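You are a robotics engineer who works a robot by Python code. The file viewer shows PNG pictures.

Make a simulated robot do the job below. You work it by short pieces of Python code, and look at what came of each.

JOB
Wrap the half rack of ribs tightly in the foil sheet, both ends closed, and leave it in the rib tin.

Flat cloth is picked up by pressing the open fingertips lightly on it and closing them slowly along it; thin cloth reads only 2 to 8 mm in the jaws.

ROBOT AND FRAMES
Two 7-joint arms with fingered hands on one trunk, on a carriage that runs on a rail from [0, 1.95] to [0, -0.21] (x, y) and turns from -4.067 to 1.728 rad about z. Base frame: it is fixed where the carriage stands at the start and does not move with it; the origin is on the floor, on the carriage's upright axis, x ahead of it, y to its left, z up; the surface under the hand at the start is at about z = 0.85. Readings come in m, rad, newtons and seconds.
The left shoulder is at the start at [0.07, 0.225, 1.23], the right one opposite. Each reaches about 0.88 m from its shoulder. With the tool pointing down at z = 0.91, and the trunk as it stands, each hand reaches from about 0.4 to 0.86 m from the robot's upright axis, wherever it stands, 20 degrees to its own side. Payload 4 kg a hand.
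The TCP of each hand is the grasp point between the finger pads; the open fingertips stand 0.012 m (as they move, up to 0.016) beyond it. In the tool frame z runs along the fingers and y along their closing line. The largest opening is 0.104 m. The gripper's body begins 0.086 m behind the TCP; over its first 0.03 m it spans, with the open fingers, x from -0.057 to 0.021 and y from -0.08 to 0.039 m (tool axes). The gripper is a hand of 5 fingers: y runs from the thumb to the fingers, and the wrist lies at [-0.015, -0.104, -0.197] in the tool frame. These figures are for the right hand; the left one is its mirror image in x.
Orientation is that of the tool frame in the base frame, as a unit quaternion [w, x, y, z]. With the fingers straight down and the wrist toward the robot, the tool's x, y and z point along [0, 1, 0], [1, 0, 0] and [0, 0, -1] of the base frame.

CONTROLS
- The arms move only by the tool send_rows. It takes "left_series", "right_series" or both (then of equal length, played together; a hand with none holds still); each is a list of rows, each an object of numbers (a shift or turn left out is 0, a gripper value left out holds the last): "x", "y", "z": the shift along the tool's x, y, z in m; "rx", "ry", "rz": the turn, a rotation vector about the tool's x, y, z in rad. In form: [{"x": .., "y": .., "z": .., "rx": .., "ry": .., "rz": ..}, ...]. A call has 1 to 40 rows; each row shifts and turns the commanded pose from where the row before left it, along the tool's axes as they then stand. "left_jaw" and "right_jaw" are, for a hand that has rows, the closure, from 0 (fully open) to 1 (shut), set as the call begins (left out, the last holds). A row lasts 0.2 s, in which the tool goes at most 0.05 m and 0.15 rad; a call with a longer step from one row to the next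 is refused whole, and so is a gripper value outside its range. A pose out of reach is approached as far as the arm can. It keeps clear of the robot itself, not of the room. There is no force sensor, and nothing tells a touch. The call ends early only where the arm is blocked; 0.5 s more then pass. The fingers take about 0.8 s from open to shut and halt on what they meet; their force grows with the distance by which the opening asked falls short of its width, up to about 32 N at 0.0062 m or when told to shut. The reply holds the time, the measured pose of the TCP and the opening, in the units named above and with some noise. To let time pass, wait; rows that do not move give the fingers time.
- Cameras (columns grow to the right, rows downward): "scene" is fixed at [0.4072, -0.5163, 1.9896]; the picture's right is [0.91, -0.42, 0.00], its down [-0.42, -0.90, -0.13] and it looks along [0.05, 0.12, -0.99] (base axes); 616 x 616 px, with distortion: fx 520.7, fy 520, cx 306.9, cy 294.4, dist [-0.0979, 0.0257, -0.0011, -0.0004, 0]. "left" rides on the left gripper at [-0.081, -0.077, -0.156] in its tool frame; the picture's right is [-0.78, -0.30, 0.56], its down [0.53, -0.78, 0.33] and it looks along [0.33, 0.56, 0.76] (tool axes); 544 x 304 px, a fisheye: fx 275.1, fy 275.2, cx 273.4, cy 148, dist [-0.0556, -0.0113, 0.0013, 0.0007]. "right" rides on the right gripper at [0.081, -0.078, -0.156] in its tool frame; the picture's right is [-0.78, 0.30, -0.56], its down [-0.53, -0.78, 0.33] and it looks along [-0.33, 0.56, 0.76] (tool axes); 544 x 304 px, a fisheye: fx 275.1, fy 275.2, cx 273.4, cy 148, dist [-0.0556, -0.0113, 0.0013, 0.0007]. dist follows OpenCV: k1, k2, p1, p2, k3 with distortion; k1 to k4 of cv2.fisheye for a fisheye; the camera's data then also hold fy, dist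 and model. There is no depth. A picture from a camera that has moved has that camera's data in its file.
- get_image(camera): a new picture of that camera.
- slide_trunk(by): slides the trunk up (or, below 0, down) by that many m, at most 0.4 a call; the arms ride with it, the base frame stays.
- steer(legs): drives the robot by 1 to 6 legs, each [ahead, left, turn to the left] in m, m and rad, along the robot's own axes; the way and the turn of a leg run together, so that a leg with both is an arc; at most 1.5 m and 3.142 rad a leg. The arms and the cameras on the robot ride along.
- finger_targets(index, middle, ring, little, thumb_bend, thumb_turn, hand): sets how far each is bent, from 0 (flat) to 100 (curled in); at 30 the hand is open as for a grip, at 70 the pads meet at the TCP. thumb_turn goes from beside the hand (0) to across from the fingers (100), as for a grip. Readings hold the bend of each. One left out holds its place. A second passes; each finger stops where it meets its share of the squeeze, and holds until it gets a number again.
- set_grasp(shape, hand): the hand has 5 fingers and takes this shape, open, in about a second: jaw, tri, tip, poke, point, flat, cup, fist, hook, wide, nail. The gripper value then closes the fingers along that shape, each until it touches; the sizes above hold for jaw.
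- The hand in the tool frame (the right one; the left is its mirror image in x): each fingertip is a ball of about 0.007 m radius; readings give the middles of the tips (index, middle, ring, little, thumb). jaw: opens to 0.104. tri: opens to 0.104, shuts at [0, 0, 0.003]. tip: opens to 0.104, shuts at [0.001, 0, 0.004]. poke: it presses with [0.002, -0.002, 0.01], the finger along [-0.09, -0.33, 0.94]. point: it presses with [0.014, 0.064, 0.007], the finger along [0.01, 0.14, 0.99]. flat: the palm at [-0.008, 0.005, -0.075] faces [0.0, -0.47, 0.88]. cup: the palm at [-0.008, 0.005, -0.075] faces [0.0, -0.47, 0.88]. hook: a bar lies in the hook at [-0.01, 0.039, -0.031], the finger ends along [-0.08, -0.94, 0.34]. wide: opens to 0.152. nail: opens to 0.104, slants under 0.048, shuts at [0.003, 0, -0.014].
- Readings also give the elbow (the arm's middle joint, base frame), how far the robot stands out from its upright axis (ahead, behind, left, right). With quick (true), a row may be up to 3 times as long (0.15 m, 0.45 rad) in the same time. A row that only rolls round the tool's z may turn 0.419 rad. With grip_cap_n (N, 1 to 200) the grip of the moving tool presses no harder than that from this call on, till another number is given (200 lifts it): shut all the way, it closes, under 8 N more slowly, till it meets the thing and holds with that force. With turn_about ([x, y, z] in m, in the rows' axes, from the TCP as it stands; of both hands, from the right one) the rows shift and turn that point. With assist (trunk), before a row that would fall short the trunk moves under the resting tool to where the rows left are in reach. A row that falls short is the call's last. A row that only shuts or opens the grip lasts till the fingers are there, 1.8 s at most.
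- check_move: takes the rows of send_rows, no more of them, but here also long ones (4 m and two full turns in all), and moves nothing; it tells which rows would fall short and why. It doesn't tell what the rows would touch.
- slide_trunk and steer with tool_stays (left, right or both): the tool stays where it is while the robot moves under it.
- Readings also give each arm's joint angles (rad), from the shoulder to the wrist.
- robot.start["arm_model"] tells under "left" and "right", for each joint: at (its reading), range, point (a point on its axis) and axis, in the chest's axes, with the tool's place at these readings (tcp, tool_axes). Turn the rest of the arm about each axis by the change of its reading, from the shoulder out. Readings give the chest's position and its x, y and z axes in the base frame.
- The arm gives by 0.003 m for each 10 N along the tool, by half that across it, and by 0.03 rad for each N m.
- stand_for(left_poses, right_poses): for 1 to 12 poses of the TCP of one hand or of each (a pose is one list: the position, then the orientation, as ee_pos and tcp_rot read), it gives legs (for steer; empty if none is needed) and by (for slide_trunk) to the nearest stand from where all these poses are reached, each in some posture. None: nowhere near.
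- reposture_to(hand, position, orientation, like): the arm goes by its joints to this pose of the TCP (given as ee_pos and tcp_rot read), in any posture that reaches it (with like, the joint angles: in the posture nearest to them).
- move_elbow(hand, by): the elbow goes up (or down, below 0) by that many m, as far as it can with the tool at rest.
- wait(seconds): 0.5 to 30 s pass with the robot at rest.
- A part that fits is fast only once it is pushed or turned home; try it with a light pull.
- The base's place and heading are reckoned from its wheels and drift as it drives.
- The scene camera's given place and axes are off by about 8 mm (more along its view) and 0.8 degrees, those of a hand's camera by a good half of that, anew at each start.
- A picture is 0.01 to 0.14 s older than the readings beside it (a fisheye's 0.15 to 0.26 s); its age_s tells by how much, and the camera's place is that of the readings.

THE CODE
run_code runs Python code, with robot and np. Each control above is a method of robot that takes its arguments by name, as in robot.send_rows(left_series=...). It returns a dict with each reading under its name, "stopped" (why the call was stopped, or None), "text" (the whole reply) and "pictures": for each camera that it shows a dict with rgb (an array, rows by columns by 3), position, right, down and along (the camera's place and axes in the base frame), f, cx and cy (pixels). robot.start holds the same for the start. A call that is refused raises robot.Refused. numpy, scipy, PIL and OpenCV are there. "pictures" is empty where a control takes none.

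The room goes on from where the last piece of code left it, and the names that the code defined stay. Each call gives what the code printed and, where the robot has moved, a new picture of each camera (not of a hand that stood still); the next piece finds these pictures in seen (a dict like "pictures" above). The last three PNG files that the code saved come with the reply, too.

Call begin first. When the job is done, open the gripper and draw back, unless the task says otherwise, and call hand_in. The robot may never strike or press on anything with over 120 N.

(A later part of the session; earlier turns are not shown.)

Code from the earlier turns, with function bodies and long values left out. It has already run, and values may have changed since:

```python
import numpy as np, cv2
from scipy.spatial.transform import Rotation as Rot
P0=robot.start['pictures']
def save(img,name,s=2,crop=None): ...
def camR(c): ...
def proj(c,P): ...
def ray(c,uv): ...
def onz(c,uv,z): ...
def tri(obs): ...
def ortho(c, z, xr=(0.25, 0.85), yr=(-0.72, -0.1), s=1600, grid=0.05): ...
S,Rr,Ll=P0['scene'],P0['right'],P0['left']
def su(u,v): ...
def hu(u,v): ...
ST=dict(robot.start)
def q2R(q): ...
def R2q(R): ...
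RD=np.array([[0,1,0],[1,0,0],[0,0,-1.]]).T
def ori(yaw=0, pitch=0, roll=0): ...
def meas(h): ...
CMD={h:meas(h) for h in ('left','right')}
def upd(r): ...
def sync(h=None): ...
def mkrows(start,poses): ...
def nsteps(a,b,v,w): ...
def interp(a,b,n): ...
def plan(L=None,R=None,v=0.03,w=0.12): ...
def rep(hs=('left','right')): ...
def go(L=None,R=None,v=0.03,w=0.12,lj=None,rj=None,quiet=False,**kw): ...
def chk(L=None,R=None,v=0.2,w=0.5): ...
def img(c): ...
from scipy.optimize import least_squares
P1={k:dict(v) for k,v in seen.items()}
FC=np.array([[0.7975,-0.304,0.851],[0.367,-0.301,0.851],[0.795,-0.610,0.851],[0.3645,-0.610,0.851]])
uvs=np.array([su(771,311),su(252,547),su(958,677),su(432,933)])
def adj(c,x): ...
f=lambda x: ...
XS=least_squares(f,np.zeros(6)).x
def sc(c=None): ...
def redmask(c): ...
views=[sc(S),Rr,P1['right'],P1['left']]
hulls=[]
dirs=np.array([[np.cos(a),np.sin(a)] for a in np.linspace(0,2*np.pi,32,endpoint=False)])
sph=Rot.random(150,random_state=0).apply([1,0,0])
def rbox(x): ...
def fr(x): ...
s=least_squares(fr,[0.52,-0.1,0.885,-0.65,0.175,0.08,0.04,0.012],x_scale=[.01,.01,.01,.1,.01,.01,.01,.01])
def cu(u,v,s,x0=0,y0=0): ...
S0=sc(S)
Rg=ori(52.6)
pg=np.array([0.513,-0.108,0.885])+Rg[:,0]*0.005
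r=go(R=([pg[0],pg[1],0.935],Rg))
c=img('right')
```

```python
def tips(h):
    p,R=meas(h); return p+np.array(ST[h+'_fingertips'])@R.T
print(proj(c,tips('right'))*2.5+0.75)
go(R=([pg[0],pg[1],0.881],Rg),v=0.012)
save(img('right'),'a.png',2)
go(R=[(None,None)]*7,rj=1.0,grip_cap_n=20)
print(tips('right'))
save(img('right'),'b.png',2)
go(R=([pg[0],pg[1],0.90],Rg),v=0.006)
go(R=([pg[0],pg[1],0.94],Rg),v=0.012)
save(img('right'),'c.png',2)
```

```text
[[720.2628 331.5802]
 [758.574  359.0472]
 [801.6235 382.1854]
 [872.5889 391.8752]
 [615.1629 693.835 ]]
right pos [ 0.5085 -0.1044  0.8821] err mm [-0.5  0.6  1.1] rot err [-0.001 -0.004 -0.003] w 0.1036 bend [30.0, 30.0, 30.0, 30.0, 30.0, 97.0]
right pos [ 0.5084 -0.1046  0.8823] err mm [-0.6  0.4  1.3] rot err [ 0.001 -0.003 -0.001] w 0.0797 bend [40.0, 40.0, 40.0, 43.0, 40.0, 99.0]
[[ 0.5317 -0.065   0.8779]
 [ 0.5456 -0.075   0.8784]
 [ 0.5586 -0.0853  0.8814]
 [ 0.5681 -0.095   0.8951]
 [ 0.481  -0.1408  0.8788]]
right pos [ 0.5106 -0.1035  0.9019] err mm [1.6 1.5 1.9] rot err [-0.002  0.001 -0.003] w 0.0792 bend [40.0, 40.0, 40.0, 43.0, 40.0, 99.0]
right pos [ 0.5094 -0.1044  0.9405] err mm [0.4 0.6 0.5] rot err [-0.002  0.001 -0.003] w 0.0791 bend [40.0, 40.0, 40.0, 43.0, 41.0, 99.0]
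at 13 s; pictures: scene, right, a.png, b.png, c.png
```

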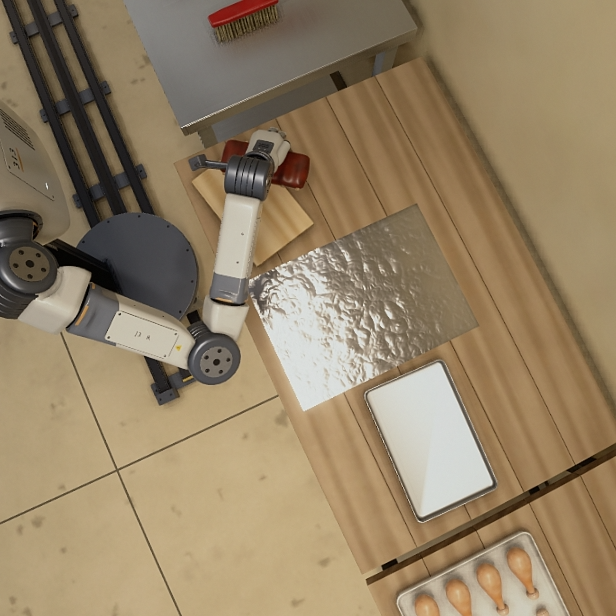

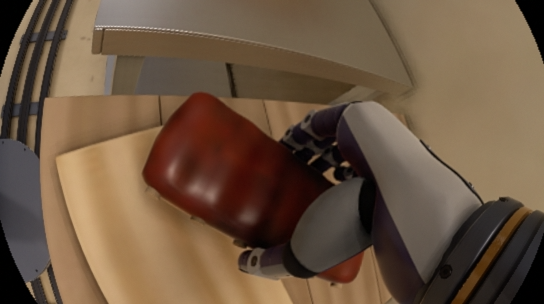

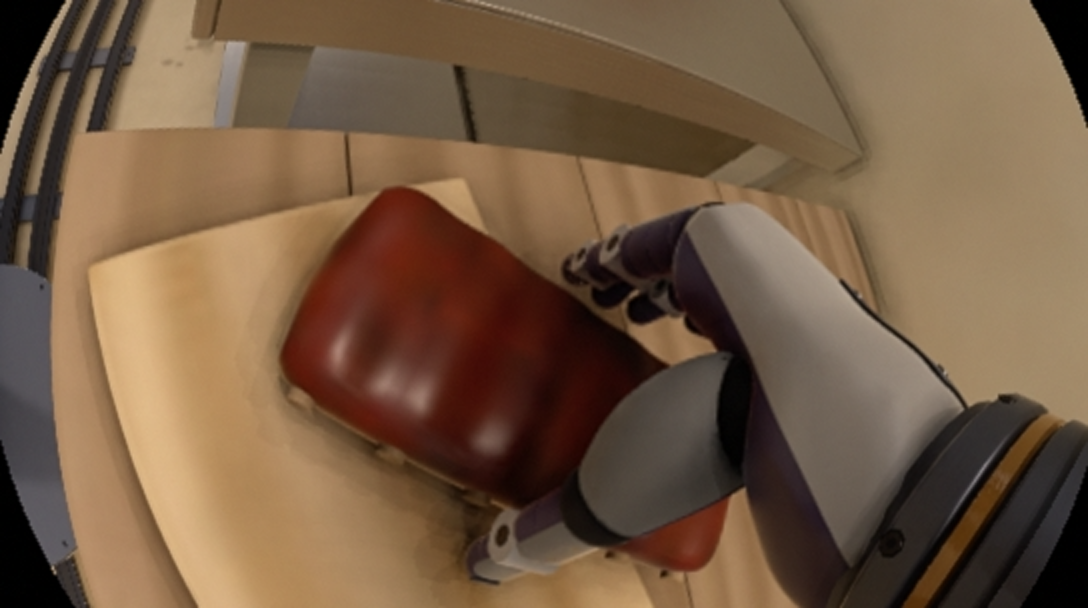

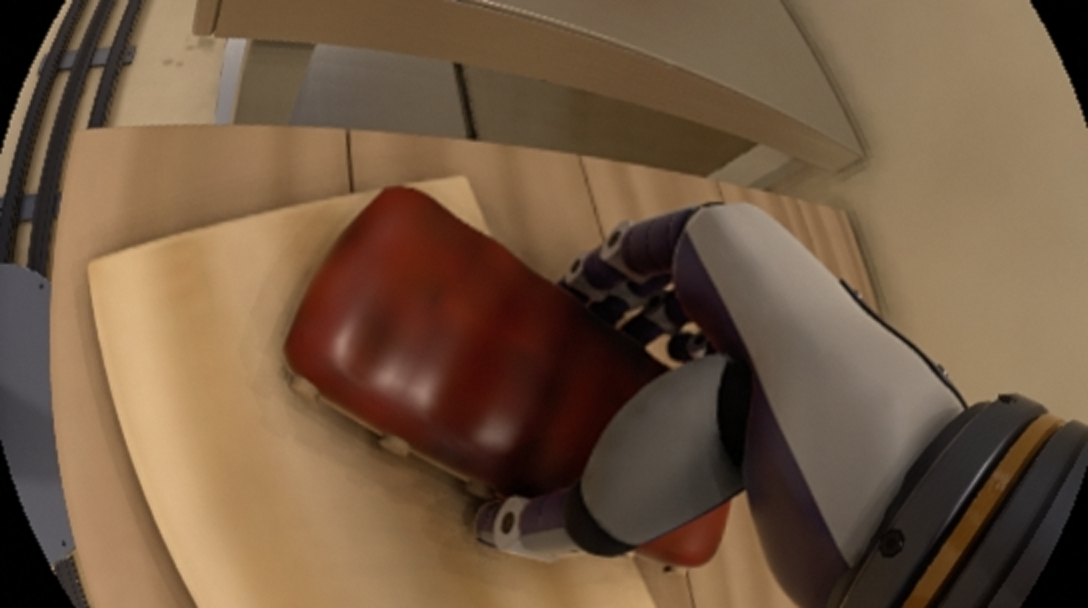

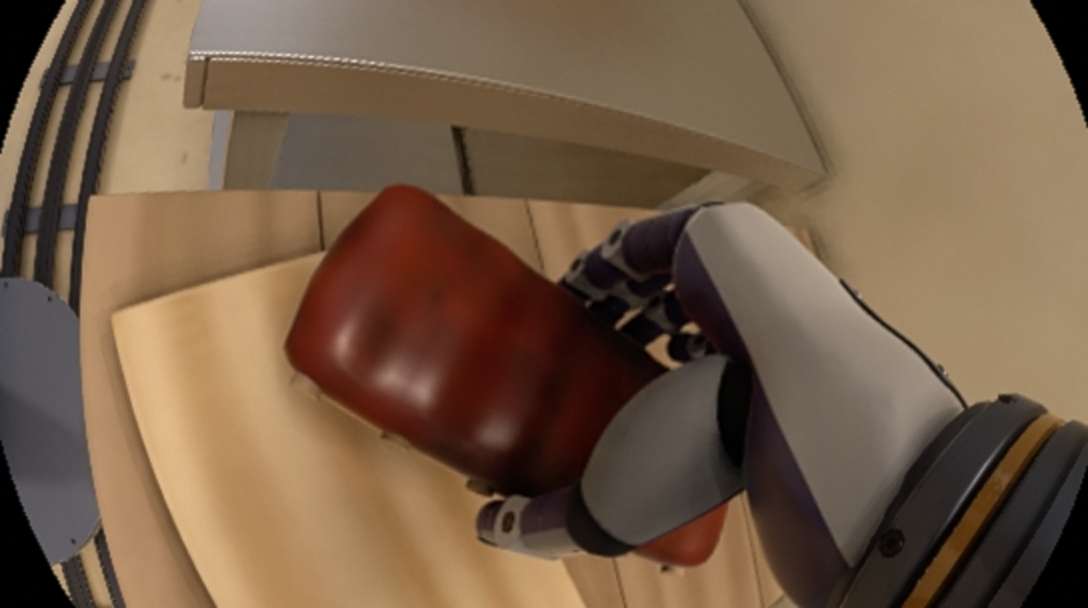

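```python
go(R=[([0.52,-0.2,0.96],ori(40)),([0.58,-0.451,0.95],ori(0))],v=0.02,w=0.07)
go(R=([0.58,-0.451,0.885],ori(0)),v=0.012)
s=sc(); c=img('right')
save(ortho(s,0.895),'a.png',1); save(ortho(c,0.895),'b.png',1)
```

```text
right pos [ 0.5802 -0.4496  0.9484] err mm [ 0.2  1.4 -1.6] rot err [0.003 0.003 0.   ] w 0.0783 bend [40.0, 40.0, 40.0, 43.0, 41.0, 99.0]
right pos [ 0.5797 -0.451   0.8845] err mm [-0.3  0.  -0.5] rot err [0.003 0.003 0.   ] w 0.0778 bend [40.0, 40.0, 40.0, 43.0, 41.0, 99.0]
at 19 s; pictures: scene, right, a.png, b.png
```

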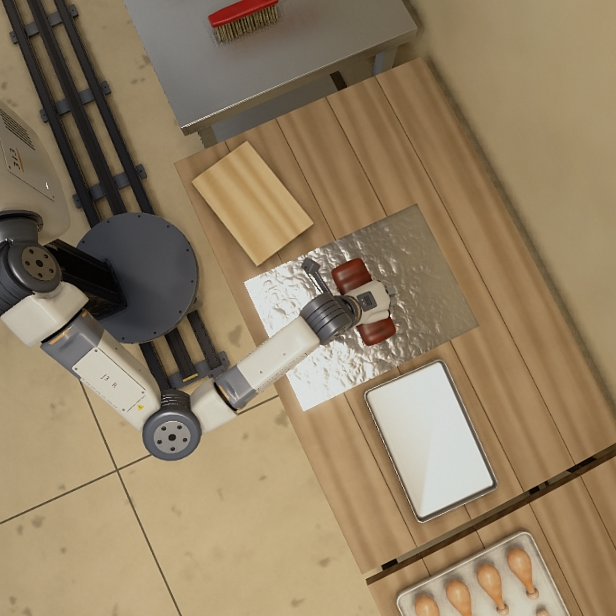

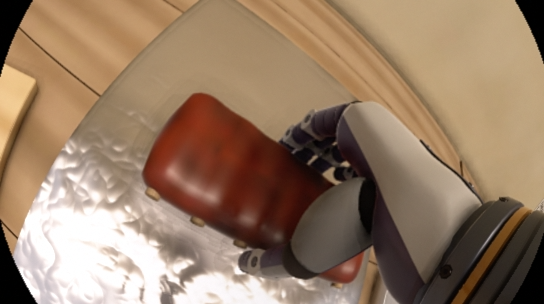

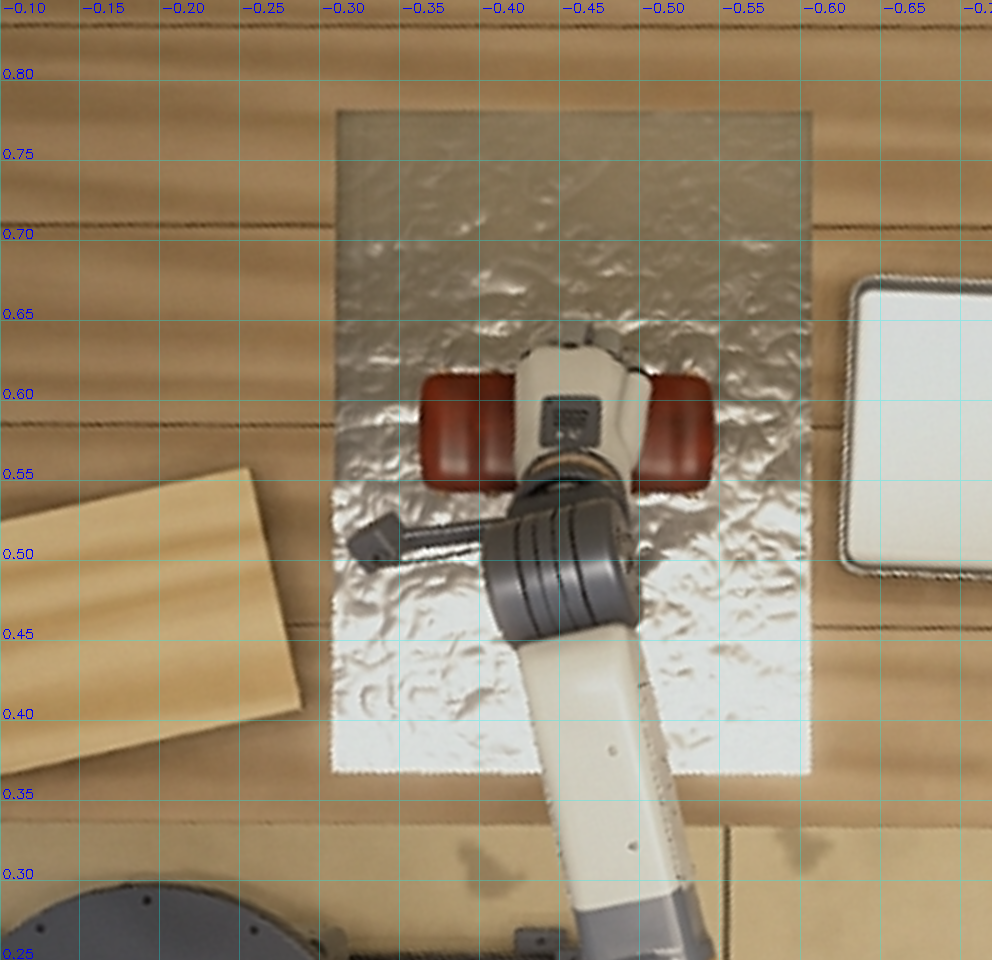

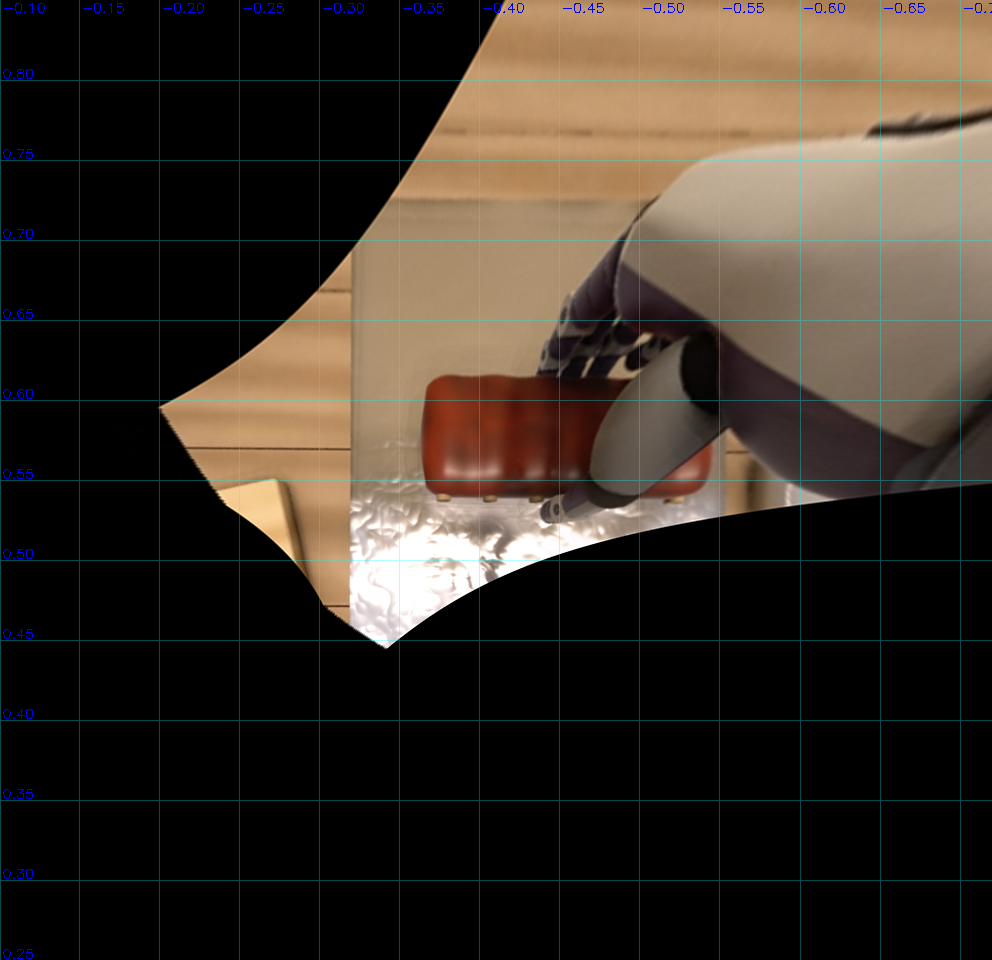

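```python
go(R=([0.58,-0.4525,0.874],ori(0)),v=0.005)
go(R=([0.58,-0.4525,0.8695],ori(0)),v=0.002)
save(img('right'),'a.png',2)
go(R=[(None,None)]*4,rj=0.0)
go(R=([0.58,-0.4525,0.93],ori(0)),v=0.015)
go(R=([0.45,-0.55,1.0],ori(0)),v=0.03)
s=sc(); c=img('right')
save(ortho(s,0.85),'b.png',1); save(c,'c.png',2.5)
```

```text
right pos [ 0.5806 -0.4518  0.8739] err mm [ 0.6  0.7 -0.1] rot err [0.003 0.003 0.   ] w 0.0778 bend [40.0, 40.0, 40.0, 43.0, 41.0, 99.0]
right pos [ 0.5795 -0.4518  0.869 ] err mm [-0.5  0.7 -0.5] rot err [0.003 0.003 0.   ] w 0.0778 bend [40.0, 40.0, 40.0, 43.0, 41.0, 99.0]
right pos [ 0.5795 -0.4515  0.869 ] err mm [-0.5  1.  -0.5] rot err [0.001 0.001 0.   ] w 0.1038 bend [30.0, 30.0, 30.0, 30.0, 30.0, 97.0]
right pos [ 0.5796 -0.4512  0.9309] err mm [-0.4  1.3  0.9] rot err [0. 0. 0.] w 0.1038 bend [30.0, 30.0, 30.0, 30.0, 30.0, 97.0]
right pos [ 0.4504 -0.5494  1.0007] err mm [0.4 0.6 0.7] rot err [0. 0. 0.] w 0.1038 bend [30.0, 30.0, 30.0, 30.0, 30.0, 97.0]
at 27 s; pictures: scene, right, a.png, b.png, c.png
```

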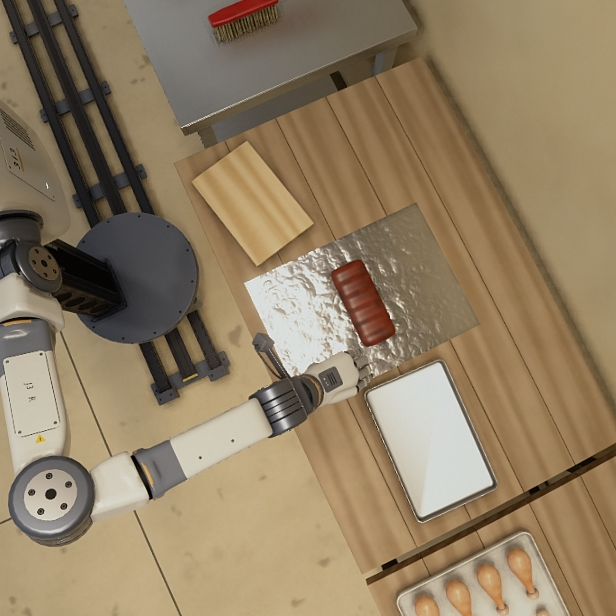

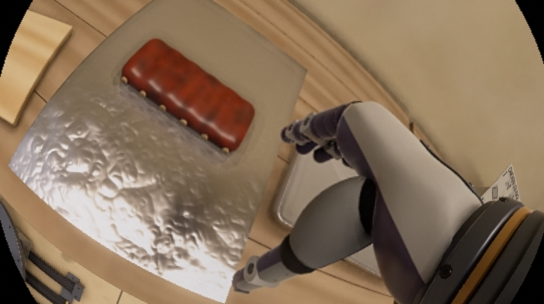

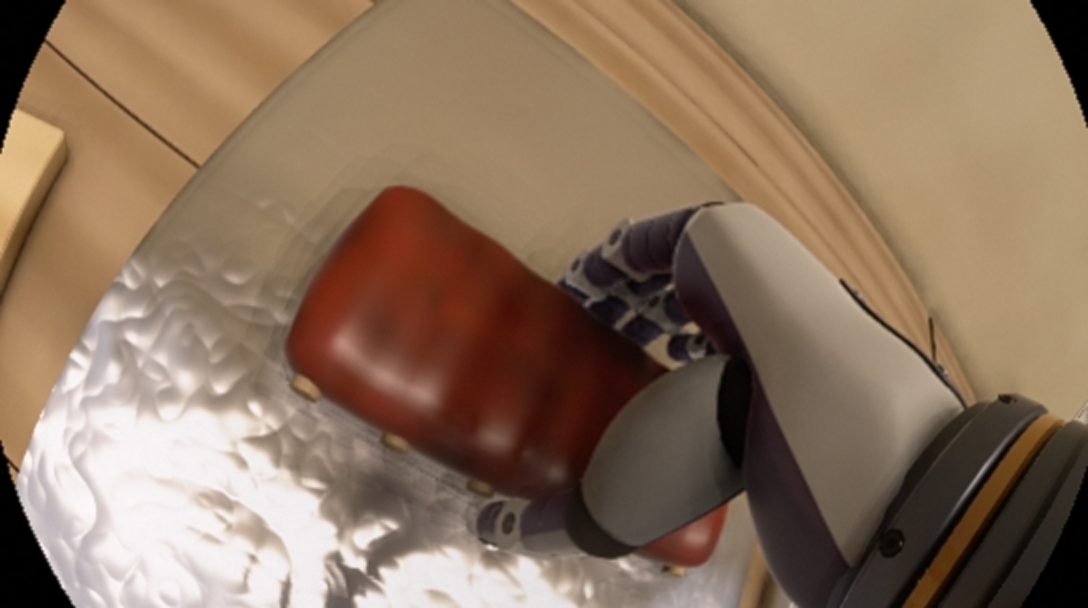

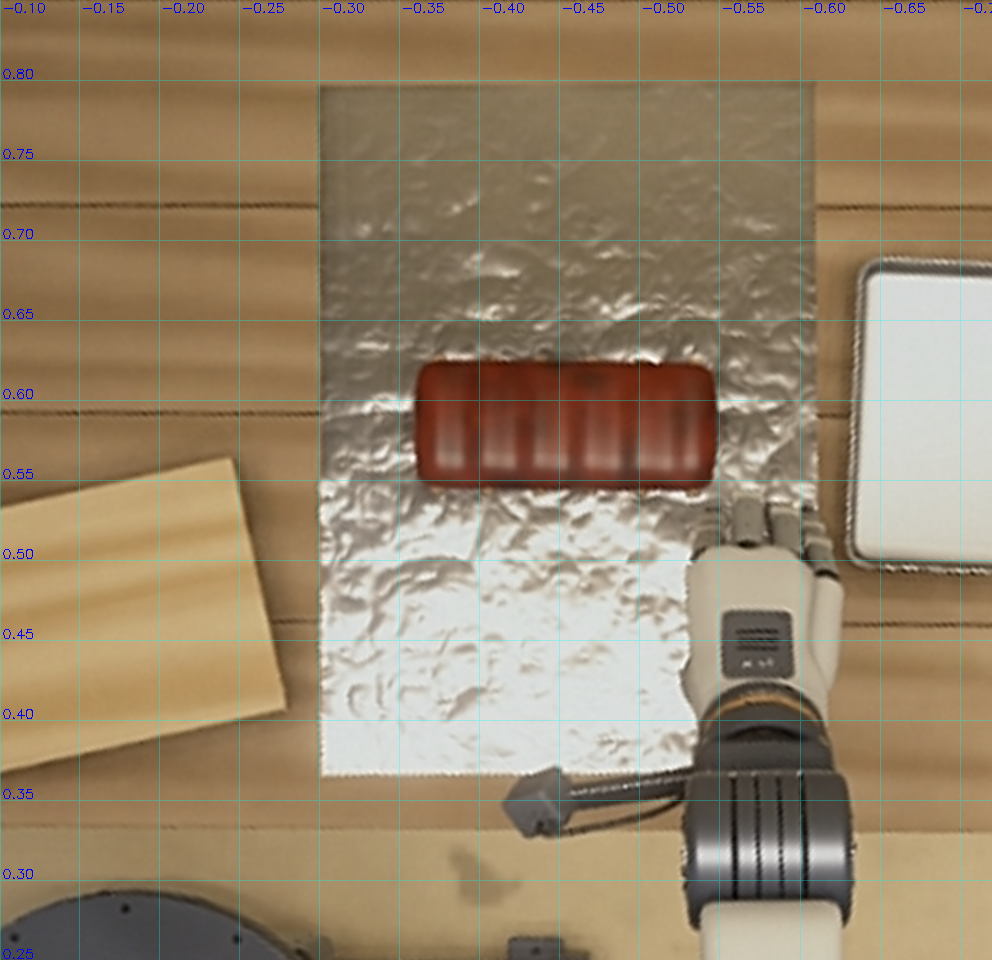

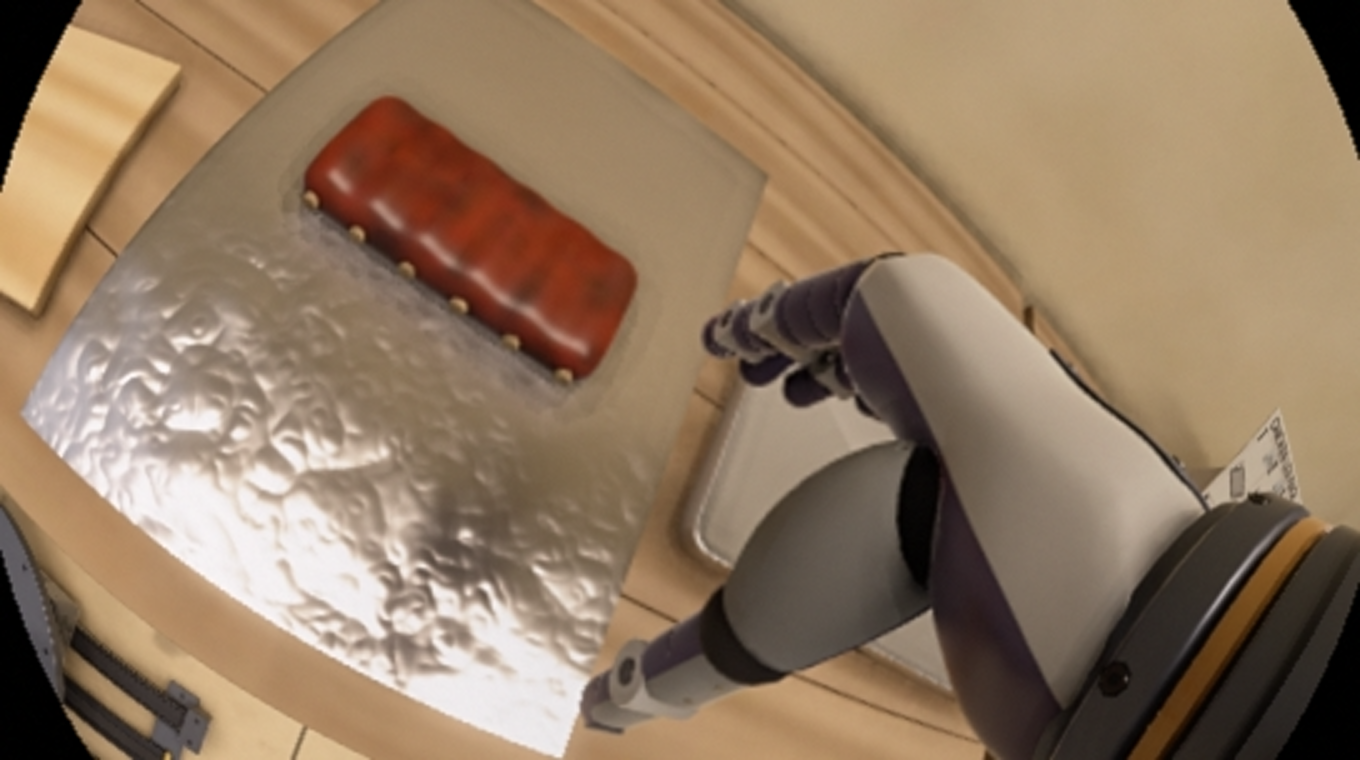

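```python
chk(R=([0.42,-0.66,1.12],ori(-75,15)))
go(R=([0.42,-0.66,1.12],ori(-75,15)))
c=img('right'); save(c,'c.png',2.5)
```

```text
every row is in reach
right fingertips at the last pose, as now bent (base frame): [[0.44, -0.713, 1.132], [0.424, -0.718, 1.132], [0.408, -0.722, 1.134], [0.391, -0.719, 1.153], [0.405, -0.604, 1.104]]
right pos [ 0.4181 -0.6596  1.1215] err mm [-1.9  0.4  1.5] rot err [-0.001  0.002 -0.003] w 0.1038 bend [30.0, 30.0, 30.0, 30.0, 30.0, 97.0]
at 30 s; pictures: scene, right, c.png
```

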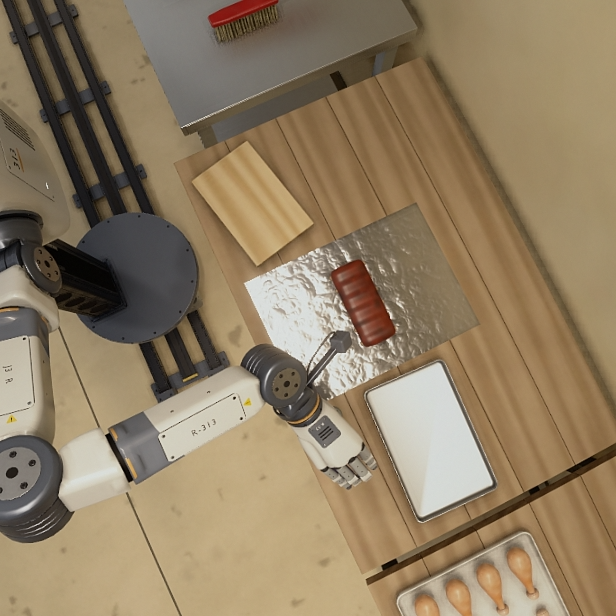

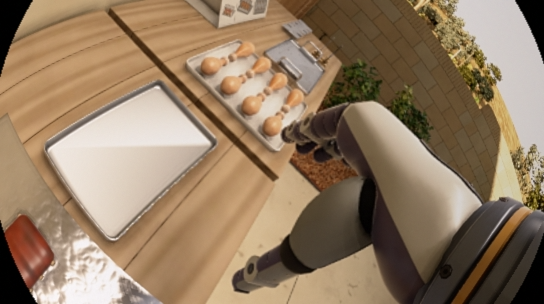

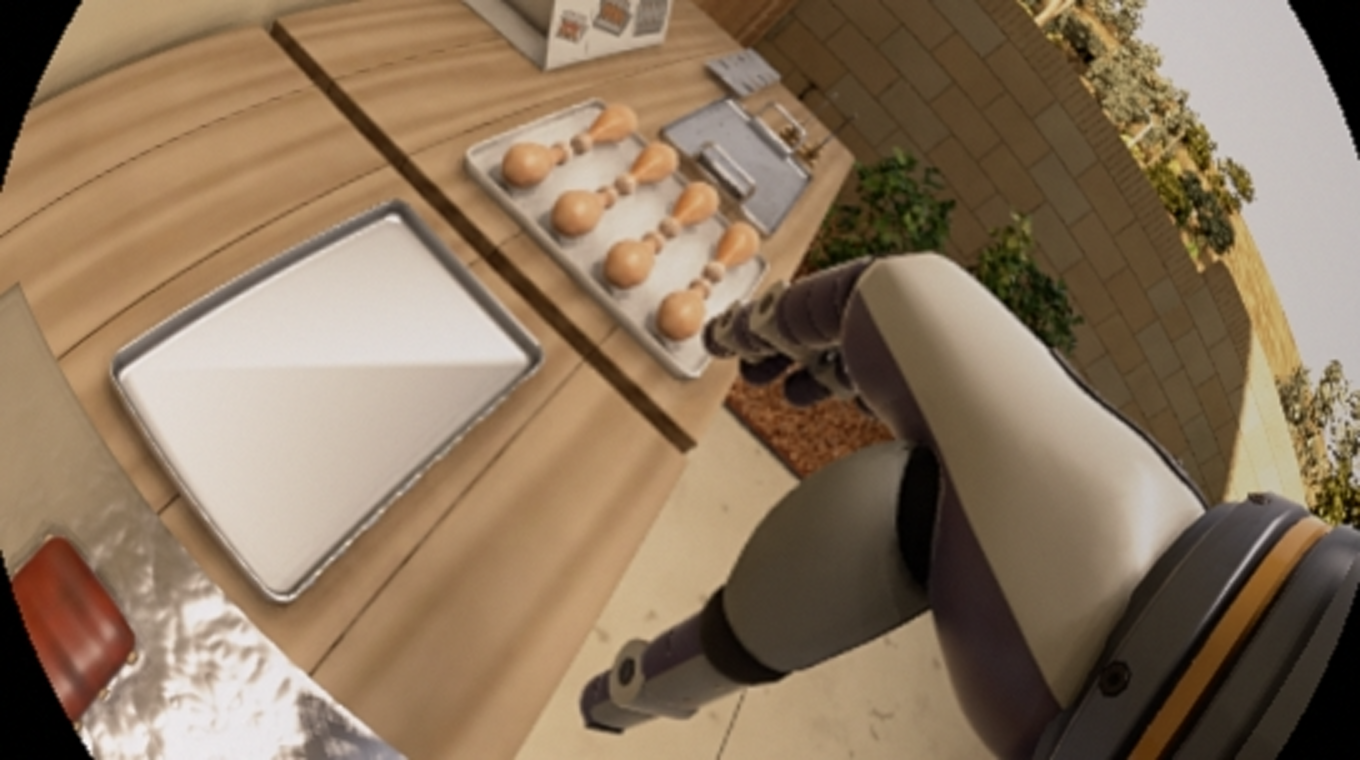

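```python
AM=robot.start['arm_model']
def fk(h,q,full=False):
    m=AM[h]; R=np.eye(3); t=np.zeros(3); pts=[];ax=[]
    for i in range(7):
        a=np.array(m['axis'][i]);a=a/np.linalg.norm(a);p=np.array(m['point'][i])
        pts.append(R@p+t); ax.append(R@a)
        Q=Rot.from_rotvec(a*(q[i]-m['at'][i])).as_matrix()
        t=R@(p-Q@p)+t; R=R@Q
    o=(R@np.array(m['tcp'])+t,R@np.array(m['tool_axes']).T)
    return (o+(np.array(pts),np.array(ax))) if full else o
def ik(h,p,R,base,q0=None,it=60):
    y,hd,z=base; B=Rot.from_euler('z',hd).as_matrix()
    pl=B.T@(np.array(p)-[0,y,z]); Rl=B.T@R
    rg=np.array(AM[h]['range']); q=np.array(q0 if q0 is not None else ([1.0,0.8,-0.7,1.8,1.3,-1.3,0.4]),float)
    for _ in range(it):
        a,b,pts,ax=fk(h,q,True)
        e=np.r_[pl-a,0.3*Rot.from_matrix(Rl@b.T).as_rotvec()]
        if np.linalg.norm(e)<3e-4: break
        J=np.r_[np.cross(ax,a-pts).T,0.3*ax.T]
        free=np.ones(7,bool)
        for _ in range(3):
            Jf=J*free; dq=Jf.T@np.linalg.solve(Jf@Jf.T+1e-4*np.eye(6),e)
            bad=((q<=rg[:,0]+0.031)&(dq<0))|((q>=rg[:,1]-0.031)&(dq>0))
            if not (bad&free).any(): break
            free&=~bad
        dq*=min(1,0.35/np.abs(dq).max()); q=np.clip(q+dq,rg[:,0]+0.03,rg[:,1]-0.03)
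    return np.linalg.norm(e),q,B@pts[3]+[0,y,z]
print(fk('right',ST['right_joint angles'])[0]+ST['chest position'],ST['right_ee_pos'])
for z in (1.23,1.13):
  for hd in (-0.2,-0.4,-0.6):
    b=(-0.21,hd,z); out=[]
    for h,y in (('left',-0.38),('right',-0.53)):
        for x in (0.38,0.58,0.78,0.81):
            e,q,el=ik(h,[x,y,0.865],ori(0),b); out.append('%s%.2f:%.3f(q4 %.2f q6 %.2f)'%(h[0],x,e,q[3],q[5]))
    print(z,hd,' '.join(out))
```

```text
[ 0.4188 -0.6603  1.1212] [0.4181, -0.6596, 1.1215]
1.23 -0.2 l0.38:0.000(q4 1.85 q6 -1.96) l0.58:0.000(q4 1.36 q6 -1.53) l0.78:0.036(q4 0.06 q6 -0.82) l0.81:0.061(q4 0.06 q6 -0.80) r0.38:0.000(q4 2.26 q6 -1.08) r0.58:0.000(q4 1.59 q6 -1.09) r0.78:0.028(q4 0.41 q6 -0.69) r0.81:0.067(q4 0.41 q6 -0.67)
1.23 -0.4 l0.38:0.000(q4 1.99 q6 -1.97) l0.58:0.000(q4 1.57 q6 -1.63) l0.78:0.000(q4 0.58 q6 -1.07) l0.81:0.007(q4 0.06 q6 -0.76) r0.38:0.000(q4 2.12 q6 -1.17) r0.58:0.000(q4 1.37 q6 -1.07) r0.78:0.089(q4 0.41 q6 -0.67) r0.81:0.127(q4 0.41 q6 -0.66)
1.23 -0.6 l0.38:0.000(q4 2.13 q6 -1.92) l0.58:0.000(q4 1.76 q6 -1.69) l0.78:0.000(q4 0.99 q6 -1.23) l0.81:0.000(q4 0.79 q6 -1.14) r0.38:0.000(q4 1.97 q6 -1.20) r0.58:0.000(q4 1.12 q6 -1.00) r0.78:0.158(q4 0.06 q6 -0.66) r0.81:0.196(q4 0.06 q6 -0.65)
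1.13 -0.2 l0.38:0.000(q4 1.96 q6 -1.97) l0.58:0.000(q4 1.47 q6 -1.71) l0.78:0.016(q4 0.06 q6 -0.96) l0.81:0.043(q4 0.06 q6 -0.94) r0.38:0.000(q4 2.39 q6 -1.27) r0.58:0.000(q4 1.69 q6 -1.28) r0.78:0.001(q4 0.12 q6 -0.86) r0.81:0.038(q4 0.41 q6 -0.87)
1.13 -0.4 l0.38:0.000(q4 2.10 q6 -1.91) l0.58:0.000(q4 1.68 q6 -1.80) l0.78:0.000(q4 0.79 q6 -1.29) l0.81:0.000(q4 0.48 q6 -1.14) r0.38:0.000(q4 2.25 q6 -1.38) r0.58:0.000(q4 1.49 q6 -1.25) r0.78:0.058(q4 0.41 q6 -0.86) r0.81:0.093(q4 0.41 q6 -0.84)
1.13 -0.6 l0.38:0.000(q4 2.25 q6 -1.97) l0.58:0.000(q4 1.87 q6 -1.87) l0.78:0.000(q4 1.12 q6 -1.42) l0.81:0.000(q4 0.95 q6 -1.33) r0.38:0.000(q4 2.08 q6 -1.39) r0.58:0.000(q4 1.24 q6 -1.18) r0.78:0.129(q4 0.06 q6 -0.79) r0.81:0.165(q4 0.06 q6 -0.78)
at 30 s; pictures: none, as the robot has not moved
```

```python
go(L=([0.48,0.18,1.12],ori(-10)),R=([0.45,-0.30,1.12],ori(10)))
r=upd(robot.steer(legs=[[0,-0.205,0],[0,0,-0.33]])); print(r['text']); sync()
```

```text
left pos [0.4776 0.1796 1.1203] err mm [-2.4 -0.4  0.3] rot err [0. 0. 0.] w 0.1037 bend [30.0, 30.0, 30.0, 30.0, 30.0, 97.0]
right pos [ 0.449  -0.2992  1.1187] err mm [-1.   0.8 -1.3] rot err [ 0.002 -0.001 -0.   ] w 0.1038 bend [30.0, 30.0, 30.0, 30.0, 30.0, 97.0]
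t: 35.9
left_ee_pos: [0.5112, -0.1932, 1.1199]
left_tcp_rot: [0.0, 0.862, 0.507, -0.002]
left_grip_width: 0.1037
left_shape: jaw
left_bend: [30.0, 30.0, 30.0, 30.0, 30.0, 97.0]
left_fingertips: [[-0.0059, 0.0585, 0.0028], [0.0106, 0.0591, 0.0042], [0.0277, 0.0598, 0.0007], [0.0435, 0.0575, -0.0192], [-0.0004, -0.0596, 0.0016]]
left_joint angles: [1.459, 0.981, -1.121, 2.248, 1.185, -1.562, 1.018]
left_elbow: [0.4181, 0.1727, 1.2123]
right_ee_pos: [0.327, -0.6352, 1.1188]
right_tcp_rot: [-0.001, 0.76, 0.65, 0.001]
right_grip_width: 0.1038
right_shape: jaw
right_bend: [30.0, 30.0, 30.0, 30.0, 30.0, 97.0]
right_fingertips: [[0.006, 0.0584, 0.0032], [-0.0107, 0.0587, 0.0037], [-0.028, 0.0585, 0.0008], [-0.0423, 0.0571, -0.019], [0.0009, -0.0603, 0.0012]]
right_joint angles: [-0.049, 2.15, 0.093, 2.283, 1.588, -0.696, 0.773]
right_elbow: [-0.0726, -0.7201, 1.4167]
trunk travel left (down, up): [-0.724, 0.216]
robot x, y, heading: [0.0009, -0.2099, -0.329]
stands out: [0.557, 0.892, 2.29, 0.589]
chest position: [0.0001, -0.2068, 1.2306]
chest axes: [[0.9457, -0.325, 0.0001], [0.325, 0.9457, -0.001], [0.0002, 0.001, 1.0]]
at 36 s; pictures: scene, right, left
```

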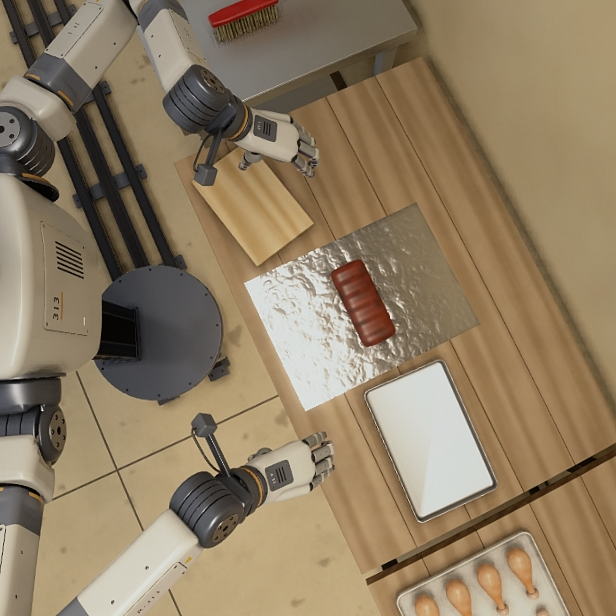

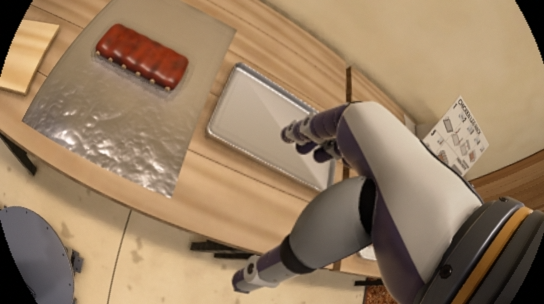

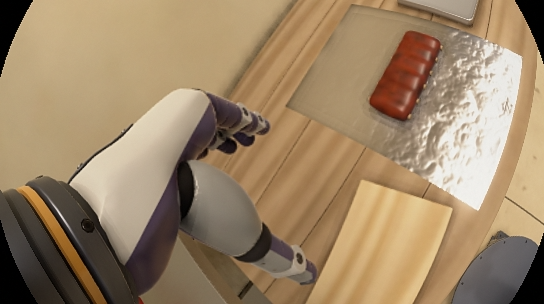

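```python
JT={}
for j in (0.2,0.4,0.5,0.6,0.7,0.8,0.9,1.0):
    go(R=[(None,None)]*3,rj=j,quiet=True); JT[j]=np.array(ST['right_fingertips']); print(j,ST['right_grip_width'],ST['right_bend'],ST['right_fingertips'])
go(L=([0.66,-0.20,0.95],ori(-20)),R=([0.42,-0.72,0.95],ori(-10)),lj=0.5,rj=0.5)
go(L=([0.66,-0.20,0.874],ori(-20)),R=([0.42,-0.72,0.874],ori(-10)),v=0.015)
for z in np.arange(0.871,0.8595,-0.0015):
    go(L=([0.66,-0.20,z],None),R=([0.42,-0.72,z],None),quiet=True)
    print('%.4f'%z,[(round(ST[h+'_ee_pos'][2],4),np.round(tips(h)[[0,1,2,4],2],4),np.round(Rot.from_matrix(meas(h)[1]@CMD[h][1].T).as_rotvec(),3)) for h in ('left','right')])
go(L=([0.66,-0.20,0.9],None),R=([0.42,-0.72,0.9],None),v=0.015)
```

```text
0.2 0.0835 [39.0, 38.0, 37.0, 38.0, 38.0, 98.0] [[0.0064, 0.0481, 0.004], [-0.0116, 0.0481, 0.0045], [-0.0285, 0.05, 0.0006], [-0.0427, 0.0496, -0.0148], [0.0, -0.0477, 0.003]]
0.4 0.0616 [46.0, 46.0, 46.0, 45.0, 47.0, 99.0] [[0.0063, 0.0381, 0.0037], [-0.0109, 0.0383, 0.0039], [-0.0286, 0.0389, 0.0004], [-0.0435, 0.0413, -0.0123], [-0.0004, -0.0376, 0.0035]]
0.5 0.0517 [50.0, 50.0, 49.0, 50.0, 50.0, 100.0] [[0.0057, 0.0333, 0.0039], [-0.0108, 0.0328, 0.0039], [-0.0271, 0.0342, 0.0012], [-0.0422, 0.0367, -0.0117], [0.0, -0.0338, 0.0026]]
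0.6 0.0392 [54.0, 54.0, 54.0, 54.0, 55.0, 100.0] [[0.0059, 0.0282, 0.004], [-0.011, 0.0277, 0.0042], [-0.0281, 0.0279, 0.0008], [-0.0427, 0.0317, -0.0122], [0.0003, -0.0288, 0.0039]]
0.7 0.0312 [59.0, 58.0, 58.0, 57.0, 59.0, 100.0] [[0.0062, 0.022, 0.0037], [-0.0114, 0.0228, 0.003], [-0.0279, 0.0244, 0.0007], [-0.0427, 0.0253, -0.0116], [-0.0002, -0.0236, 0.0037]]
0.8 0.0207 [61.0, 62.0, 62.0, 62.0, 62.0, 100.0] [[0.006, 0.0183, 0.0042], [-0.0112, 0.0175, 0.004], [-0.0274, 0.0182, 0.0013], [-0.043, 0.0199, -0.0125], [0.0, -0.0181, 0.0035]]
0.9 0.0103 [68.0, 68.0, 66.0, 66.0, 66.0, 100.0] [[0.006, 0.0111, 0.0036], [-0.0107, 0.0109, 0.0033], [-0.0267, 0.0128, 0.0014], [-0.0427, 0.0149, -0.011], [0.0004, -0.0103, 0.0016]]
1.0 0.0 [69.0, 71.0, 71.0, 71.0, 70.0, 100.0] [[0.0014, 0.0057, 0.0041], [-0.0123, 0.0033, 0.0031], [-0.029, 0.0037, 0.0001], [-0.0431, 0.0054, -0.0118], [-0.002, -0.0011, 0.0018]]
left pos [ 0.6604 -0.1996  0.9497] err mm [ 0.4  0.4 -0.3] rot err [ 0.006 -0.001 -0.005] w 0.0515 bend [50.0, 50.0, 50.0, 50.0, 50.0, 100.0]
right pos [ 0.4202 -0.7221  0.9495] err mm [ 0.2 -2.1 -0.5] rot err [0.004 0.001 0.003] w 0.0517 bend [50.0, 50.0, 50.0, 50.0, 51.0, 100.0]
left pos [ 0.6603 -0.2014  0.8729] err mm [ 0.3 -1.4 -1.1] rot err [ 0.004 -0.002 -0.004] w 0.0515 bend [50.0, 50.0, 50.0, 50.0, 50.0, 100.0]
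right pos [ 0.4199 -0.7218  0.8731] err mm [-0.1 -1.8 -0.9] rot err [ 0.003 -0.     0.003] w 0.0517 bend [50.0, 50.0, 50.0, 50.0, 51.0, 100.0]
0.8710 [(0.869, array([0.8645, 0.8663, 0.8691, 0.8668]), array([ 0.004, -0.002, -0.004])), (0.8707, array([0.8665, 0.8678, 0.8705, 0.8675]), array([ 0.003, -0.   ,  0.003]))]
0.8695 [(0.8686, array([0.8641, 0.8659, 0.8687, 0.8664]), array([ 0.004, -0.002, -0.004])), (0.8701, array([0.8659, 0.8672, 0.8699, 0.8669]), array([ 0.003, -0.   ,  0.003]))]
0.8680 [(0.8664, array([0.8619, 0.8637, 0.8665, 0.8642]), array([ 0.004, -0.002, -0.004])), (0.8681, array([0.8639, 0.8652, 0.8679, 0.8649]), array([ 0.003, -0.   ,  0.003]))]
0.8665 [(0.8669, array([0.8624, 0.8642, 0.867 , 0.8647]), array([ 0.004, -0.002, -0.004])), (0.8675, array([0.8633, 0.8646, 0.8673, 0.8643]), array([ 0.003, -0.   ,  0.003]))]
0.8650 [(0.8649, array([0.8604, 0.8622, 0.865 , 0.8627]), array([ 0.004, -0.002, -0.004])), (0.8661, array([0.862 , 0.8632, 0.866 , 0.8629]), array([ 0.001, -0.002,  0.003]))]
0.8635 [(0.864, array([0.8595, 0.8613, 0.8641, 0.8618]), array([ 0.004, -0.002, -0.004])), (0.8633, array([0.8591, 0.8604, 0.8631, 0.8601]), array([ 0.003, -0.   ,  0.003]))]
0.8620 [(0.8623, array([0.8578, 0.8596, 0.8624, 0.8601]), array([ 0.004, -0.002, -0.004])), (0.8625, array([0.8584, 0.8596, 0.8624, 0.8593]), array([ 0.001, -0.002,  0.003]))]
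0.8605 [(0.8612, array([0.8572, 0.8586, 0.8615, 0.8588]), array([ 0.002, -0.006, -0.002])), (0.8622, array([0.858 , 0.8593, 0.862 , 0.859 ]), array([ 0.003, -0.   ,  0.003]))]
left pos [ 0.662  -0.1986  0.8996] err mm [ 2.   1.4 -0.4] rot err [ 0.002 -0.006 -0.002] w 0.0528 bend [50.0, 50.0, 50.0, 50.0, 51.0, 100.0]
right pos [ 0.4195 -0.723   0.9012] err mm [-0.5 -3.   1.2] rot err [ 0.001 -0.002  0.003] w 0.0519 bend [50.0, 50.0, 50.0, 50.0, 51.0, 100.0]
at 56 s; pictures: scene, right, left
```

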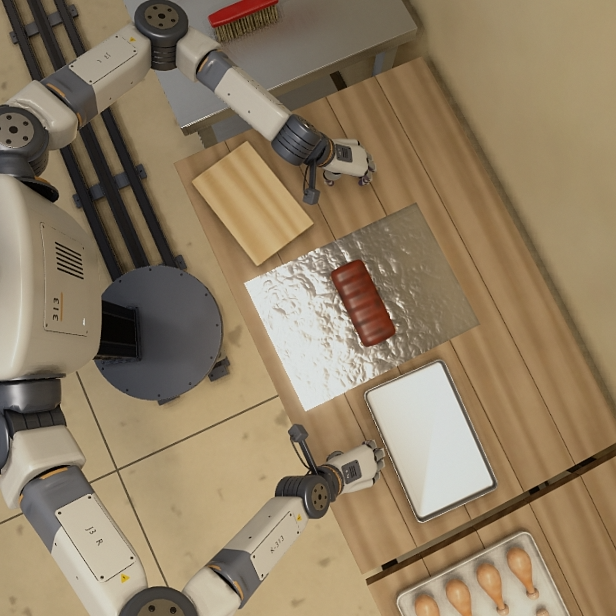

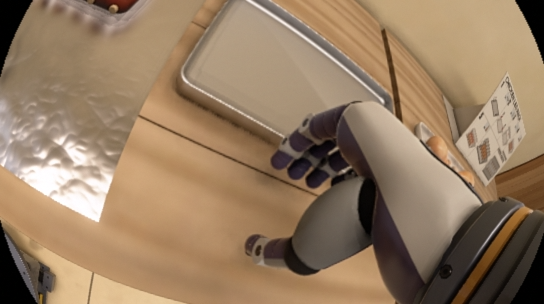

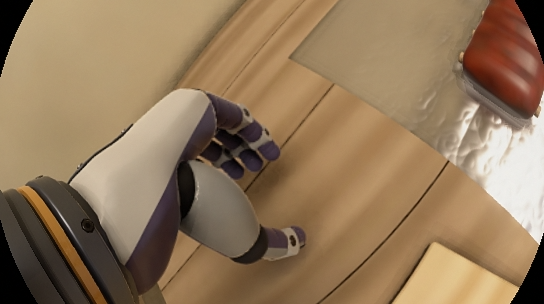

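```python
CT={}
for h in ('left','right'):
    c=P0[h]; p=np.array(robot.start[h+'_ee_pos']); R=q2R(robot.start[h+'_tcp_rot'])
    CT[h]=(R.T@(c['position']-p),camR(c)@R)
    print(CT[h])
def vcam(h,p,R):
    c=dict(P0[h]); c['position']=np.array(p)+R@CT[h][0]; M=CT[h][1]@R.T
    c['right'],c['down'],c['along']=M; return c
def base(): 
    a=ST['robot x, y, heading']; return (ST['chest position'][1],a[2],ST['chest position'][2])
def tik(h,p,R):
    e,q,el=ik(h,p,R,base(),ST[h+'_joint angles']); print(h,'ik err %.4f'%e,np.round(q,2),'elbow',el,'wrist',np.array(p)+R@[0.015 if h=='left' else -0.015,-0.104,-0.197],'cam',np.array(p)+R@CT[h][0]); return e
pl,Rl=np.array([0.56,-0.24,0.95]),ori(-70,35)
print(proj(vcam('left',pl,Rl),[[0.41,-0.455,0.86],[0.58,-0.455,0.88],[0.367,-0.3,0.85]])); tik('left',pl,Rl)
chk(L=(pl,Rl))
go(L=([0.64,-0.2,0.97],None),R=([0.41,-0.68,0.94],None))
go(L=(pl,Rl),R=([0.405,-0.45,0.90],ori(0)),lj=0.5,rj=0.5)
save(img('left'),'a.png',2.5); save(img('right'),'b.png',2.5)
```

```text
(array([-0.0801, -0.0774, -0.1555]), array([[-0.777 , -0.2972,  0.5549],
       [ 0.5341, -0.7777,  0.3314],
       [ 0.333 ,  0.5539,  0.7631]]))
(array([ 0.0823, -0.0783, -0.157 ]), array([[-0.7768,  0.2957, -0.556 ],
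       [-0.5342, -0.777 ,  0.333 ],
       [-0.3335,  0.5556,  0.7616]]))
[[456.5771  83.1704]
 [346.0725 121.0038]
 [529.2043 150.7384]]
left ik err 0.0001 [ 1.24  1.14 -1.73  1.93  0.76  0.07  0.49] elbow [0.3777 0.219  1.1739] wrist [ 0.5063 -0.0486  1.0517] cam [ 0.4326 -0.124   1.033 ]
every row is in reach
left fingertips at the last pose, as now bent (base frame): [[0.564, -0.27, 0.966], [0.58, -0.264, 0.966], [0.595, -0.257, 0.969], [0.607, -0.246, 0.98], [0.551, -0.216, 0.928]]
left pos [ 0.6396 -0.1996  0.9698] err mm [-0.4  0.4 -0.2] rot err [ 0.003 -0.005 -0.002] w 0.0528 bend [50.0, 50.0, 50.0, 50.0, 51.0, 100.0]
right pos [ 0.4098 -0.6815  0.9397] err mm [-0.2 -1.5 -0.3] rot err [ 0.001 -0.002  0.003] w 0.0519 bend [50.0, 50.0, 50.0, 50.0, 51.0, 100.0]
left pos [ 0.5676 -0.2349  0.9538] err mm [7.6 5.1 3.8] rot err [0.052 0.047 0.092] w 0.0528 bend [50.0, 50.0, 50.0, 50.0, 51.0, 100.0]
right pos [ 0.4047 -0.4871  0.9068] err mm [ -0.3 -37.1   6.8] rot err [ 0.001 -0.004 -0.028] w 0.0519 bend [50.0, 50.0, 50.0, 50.0, 51.0, 100.0]
at 59 s; pictures: scene, right, left, a.png, b.png
```

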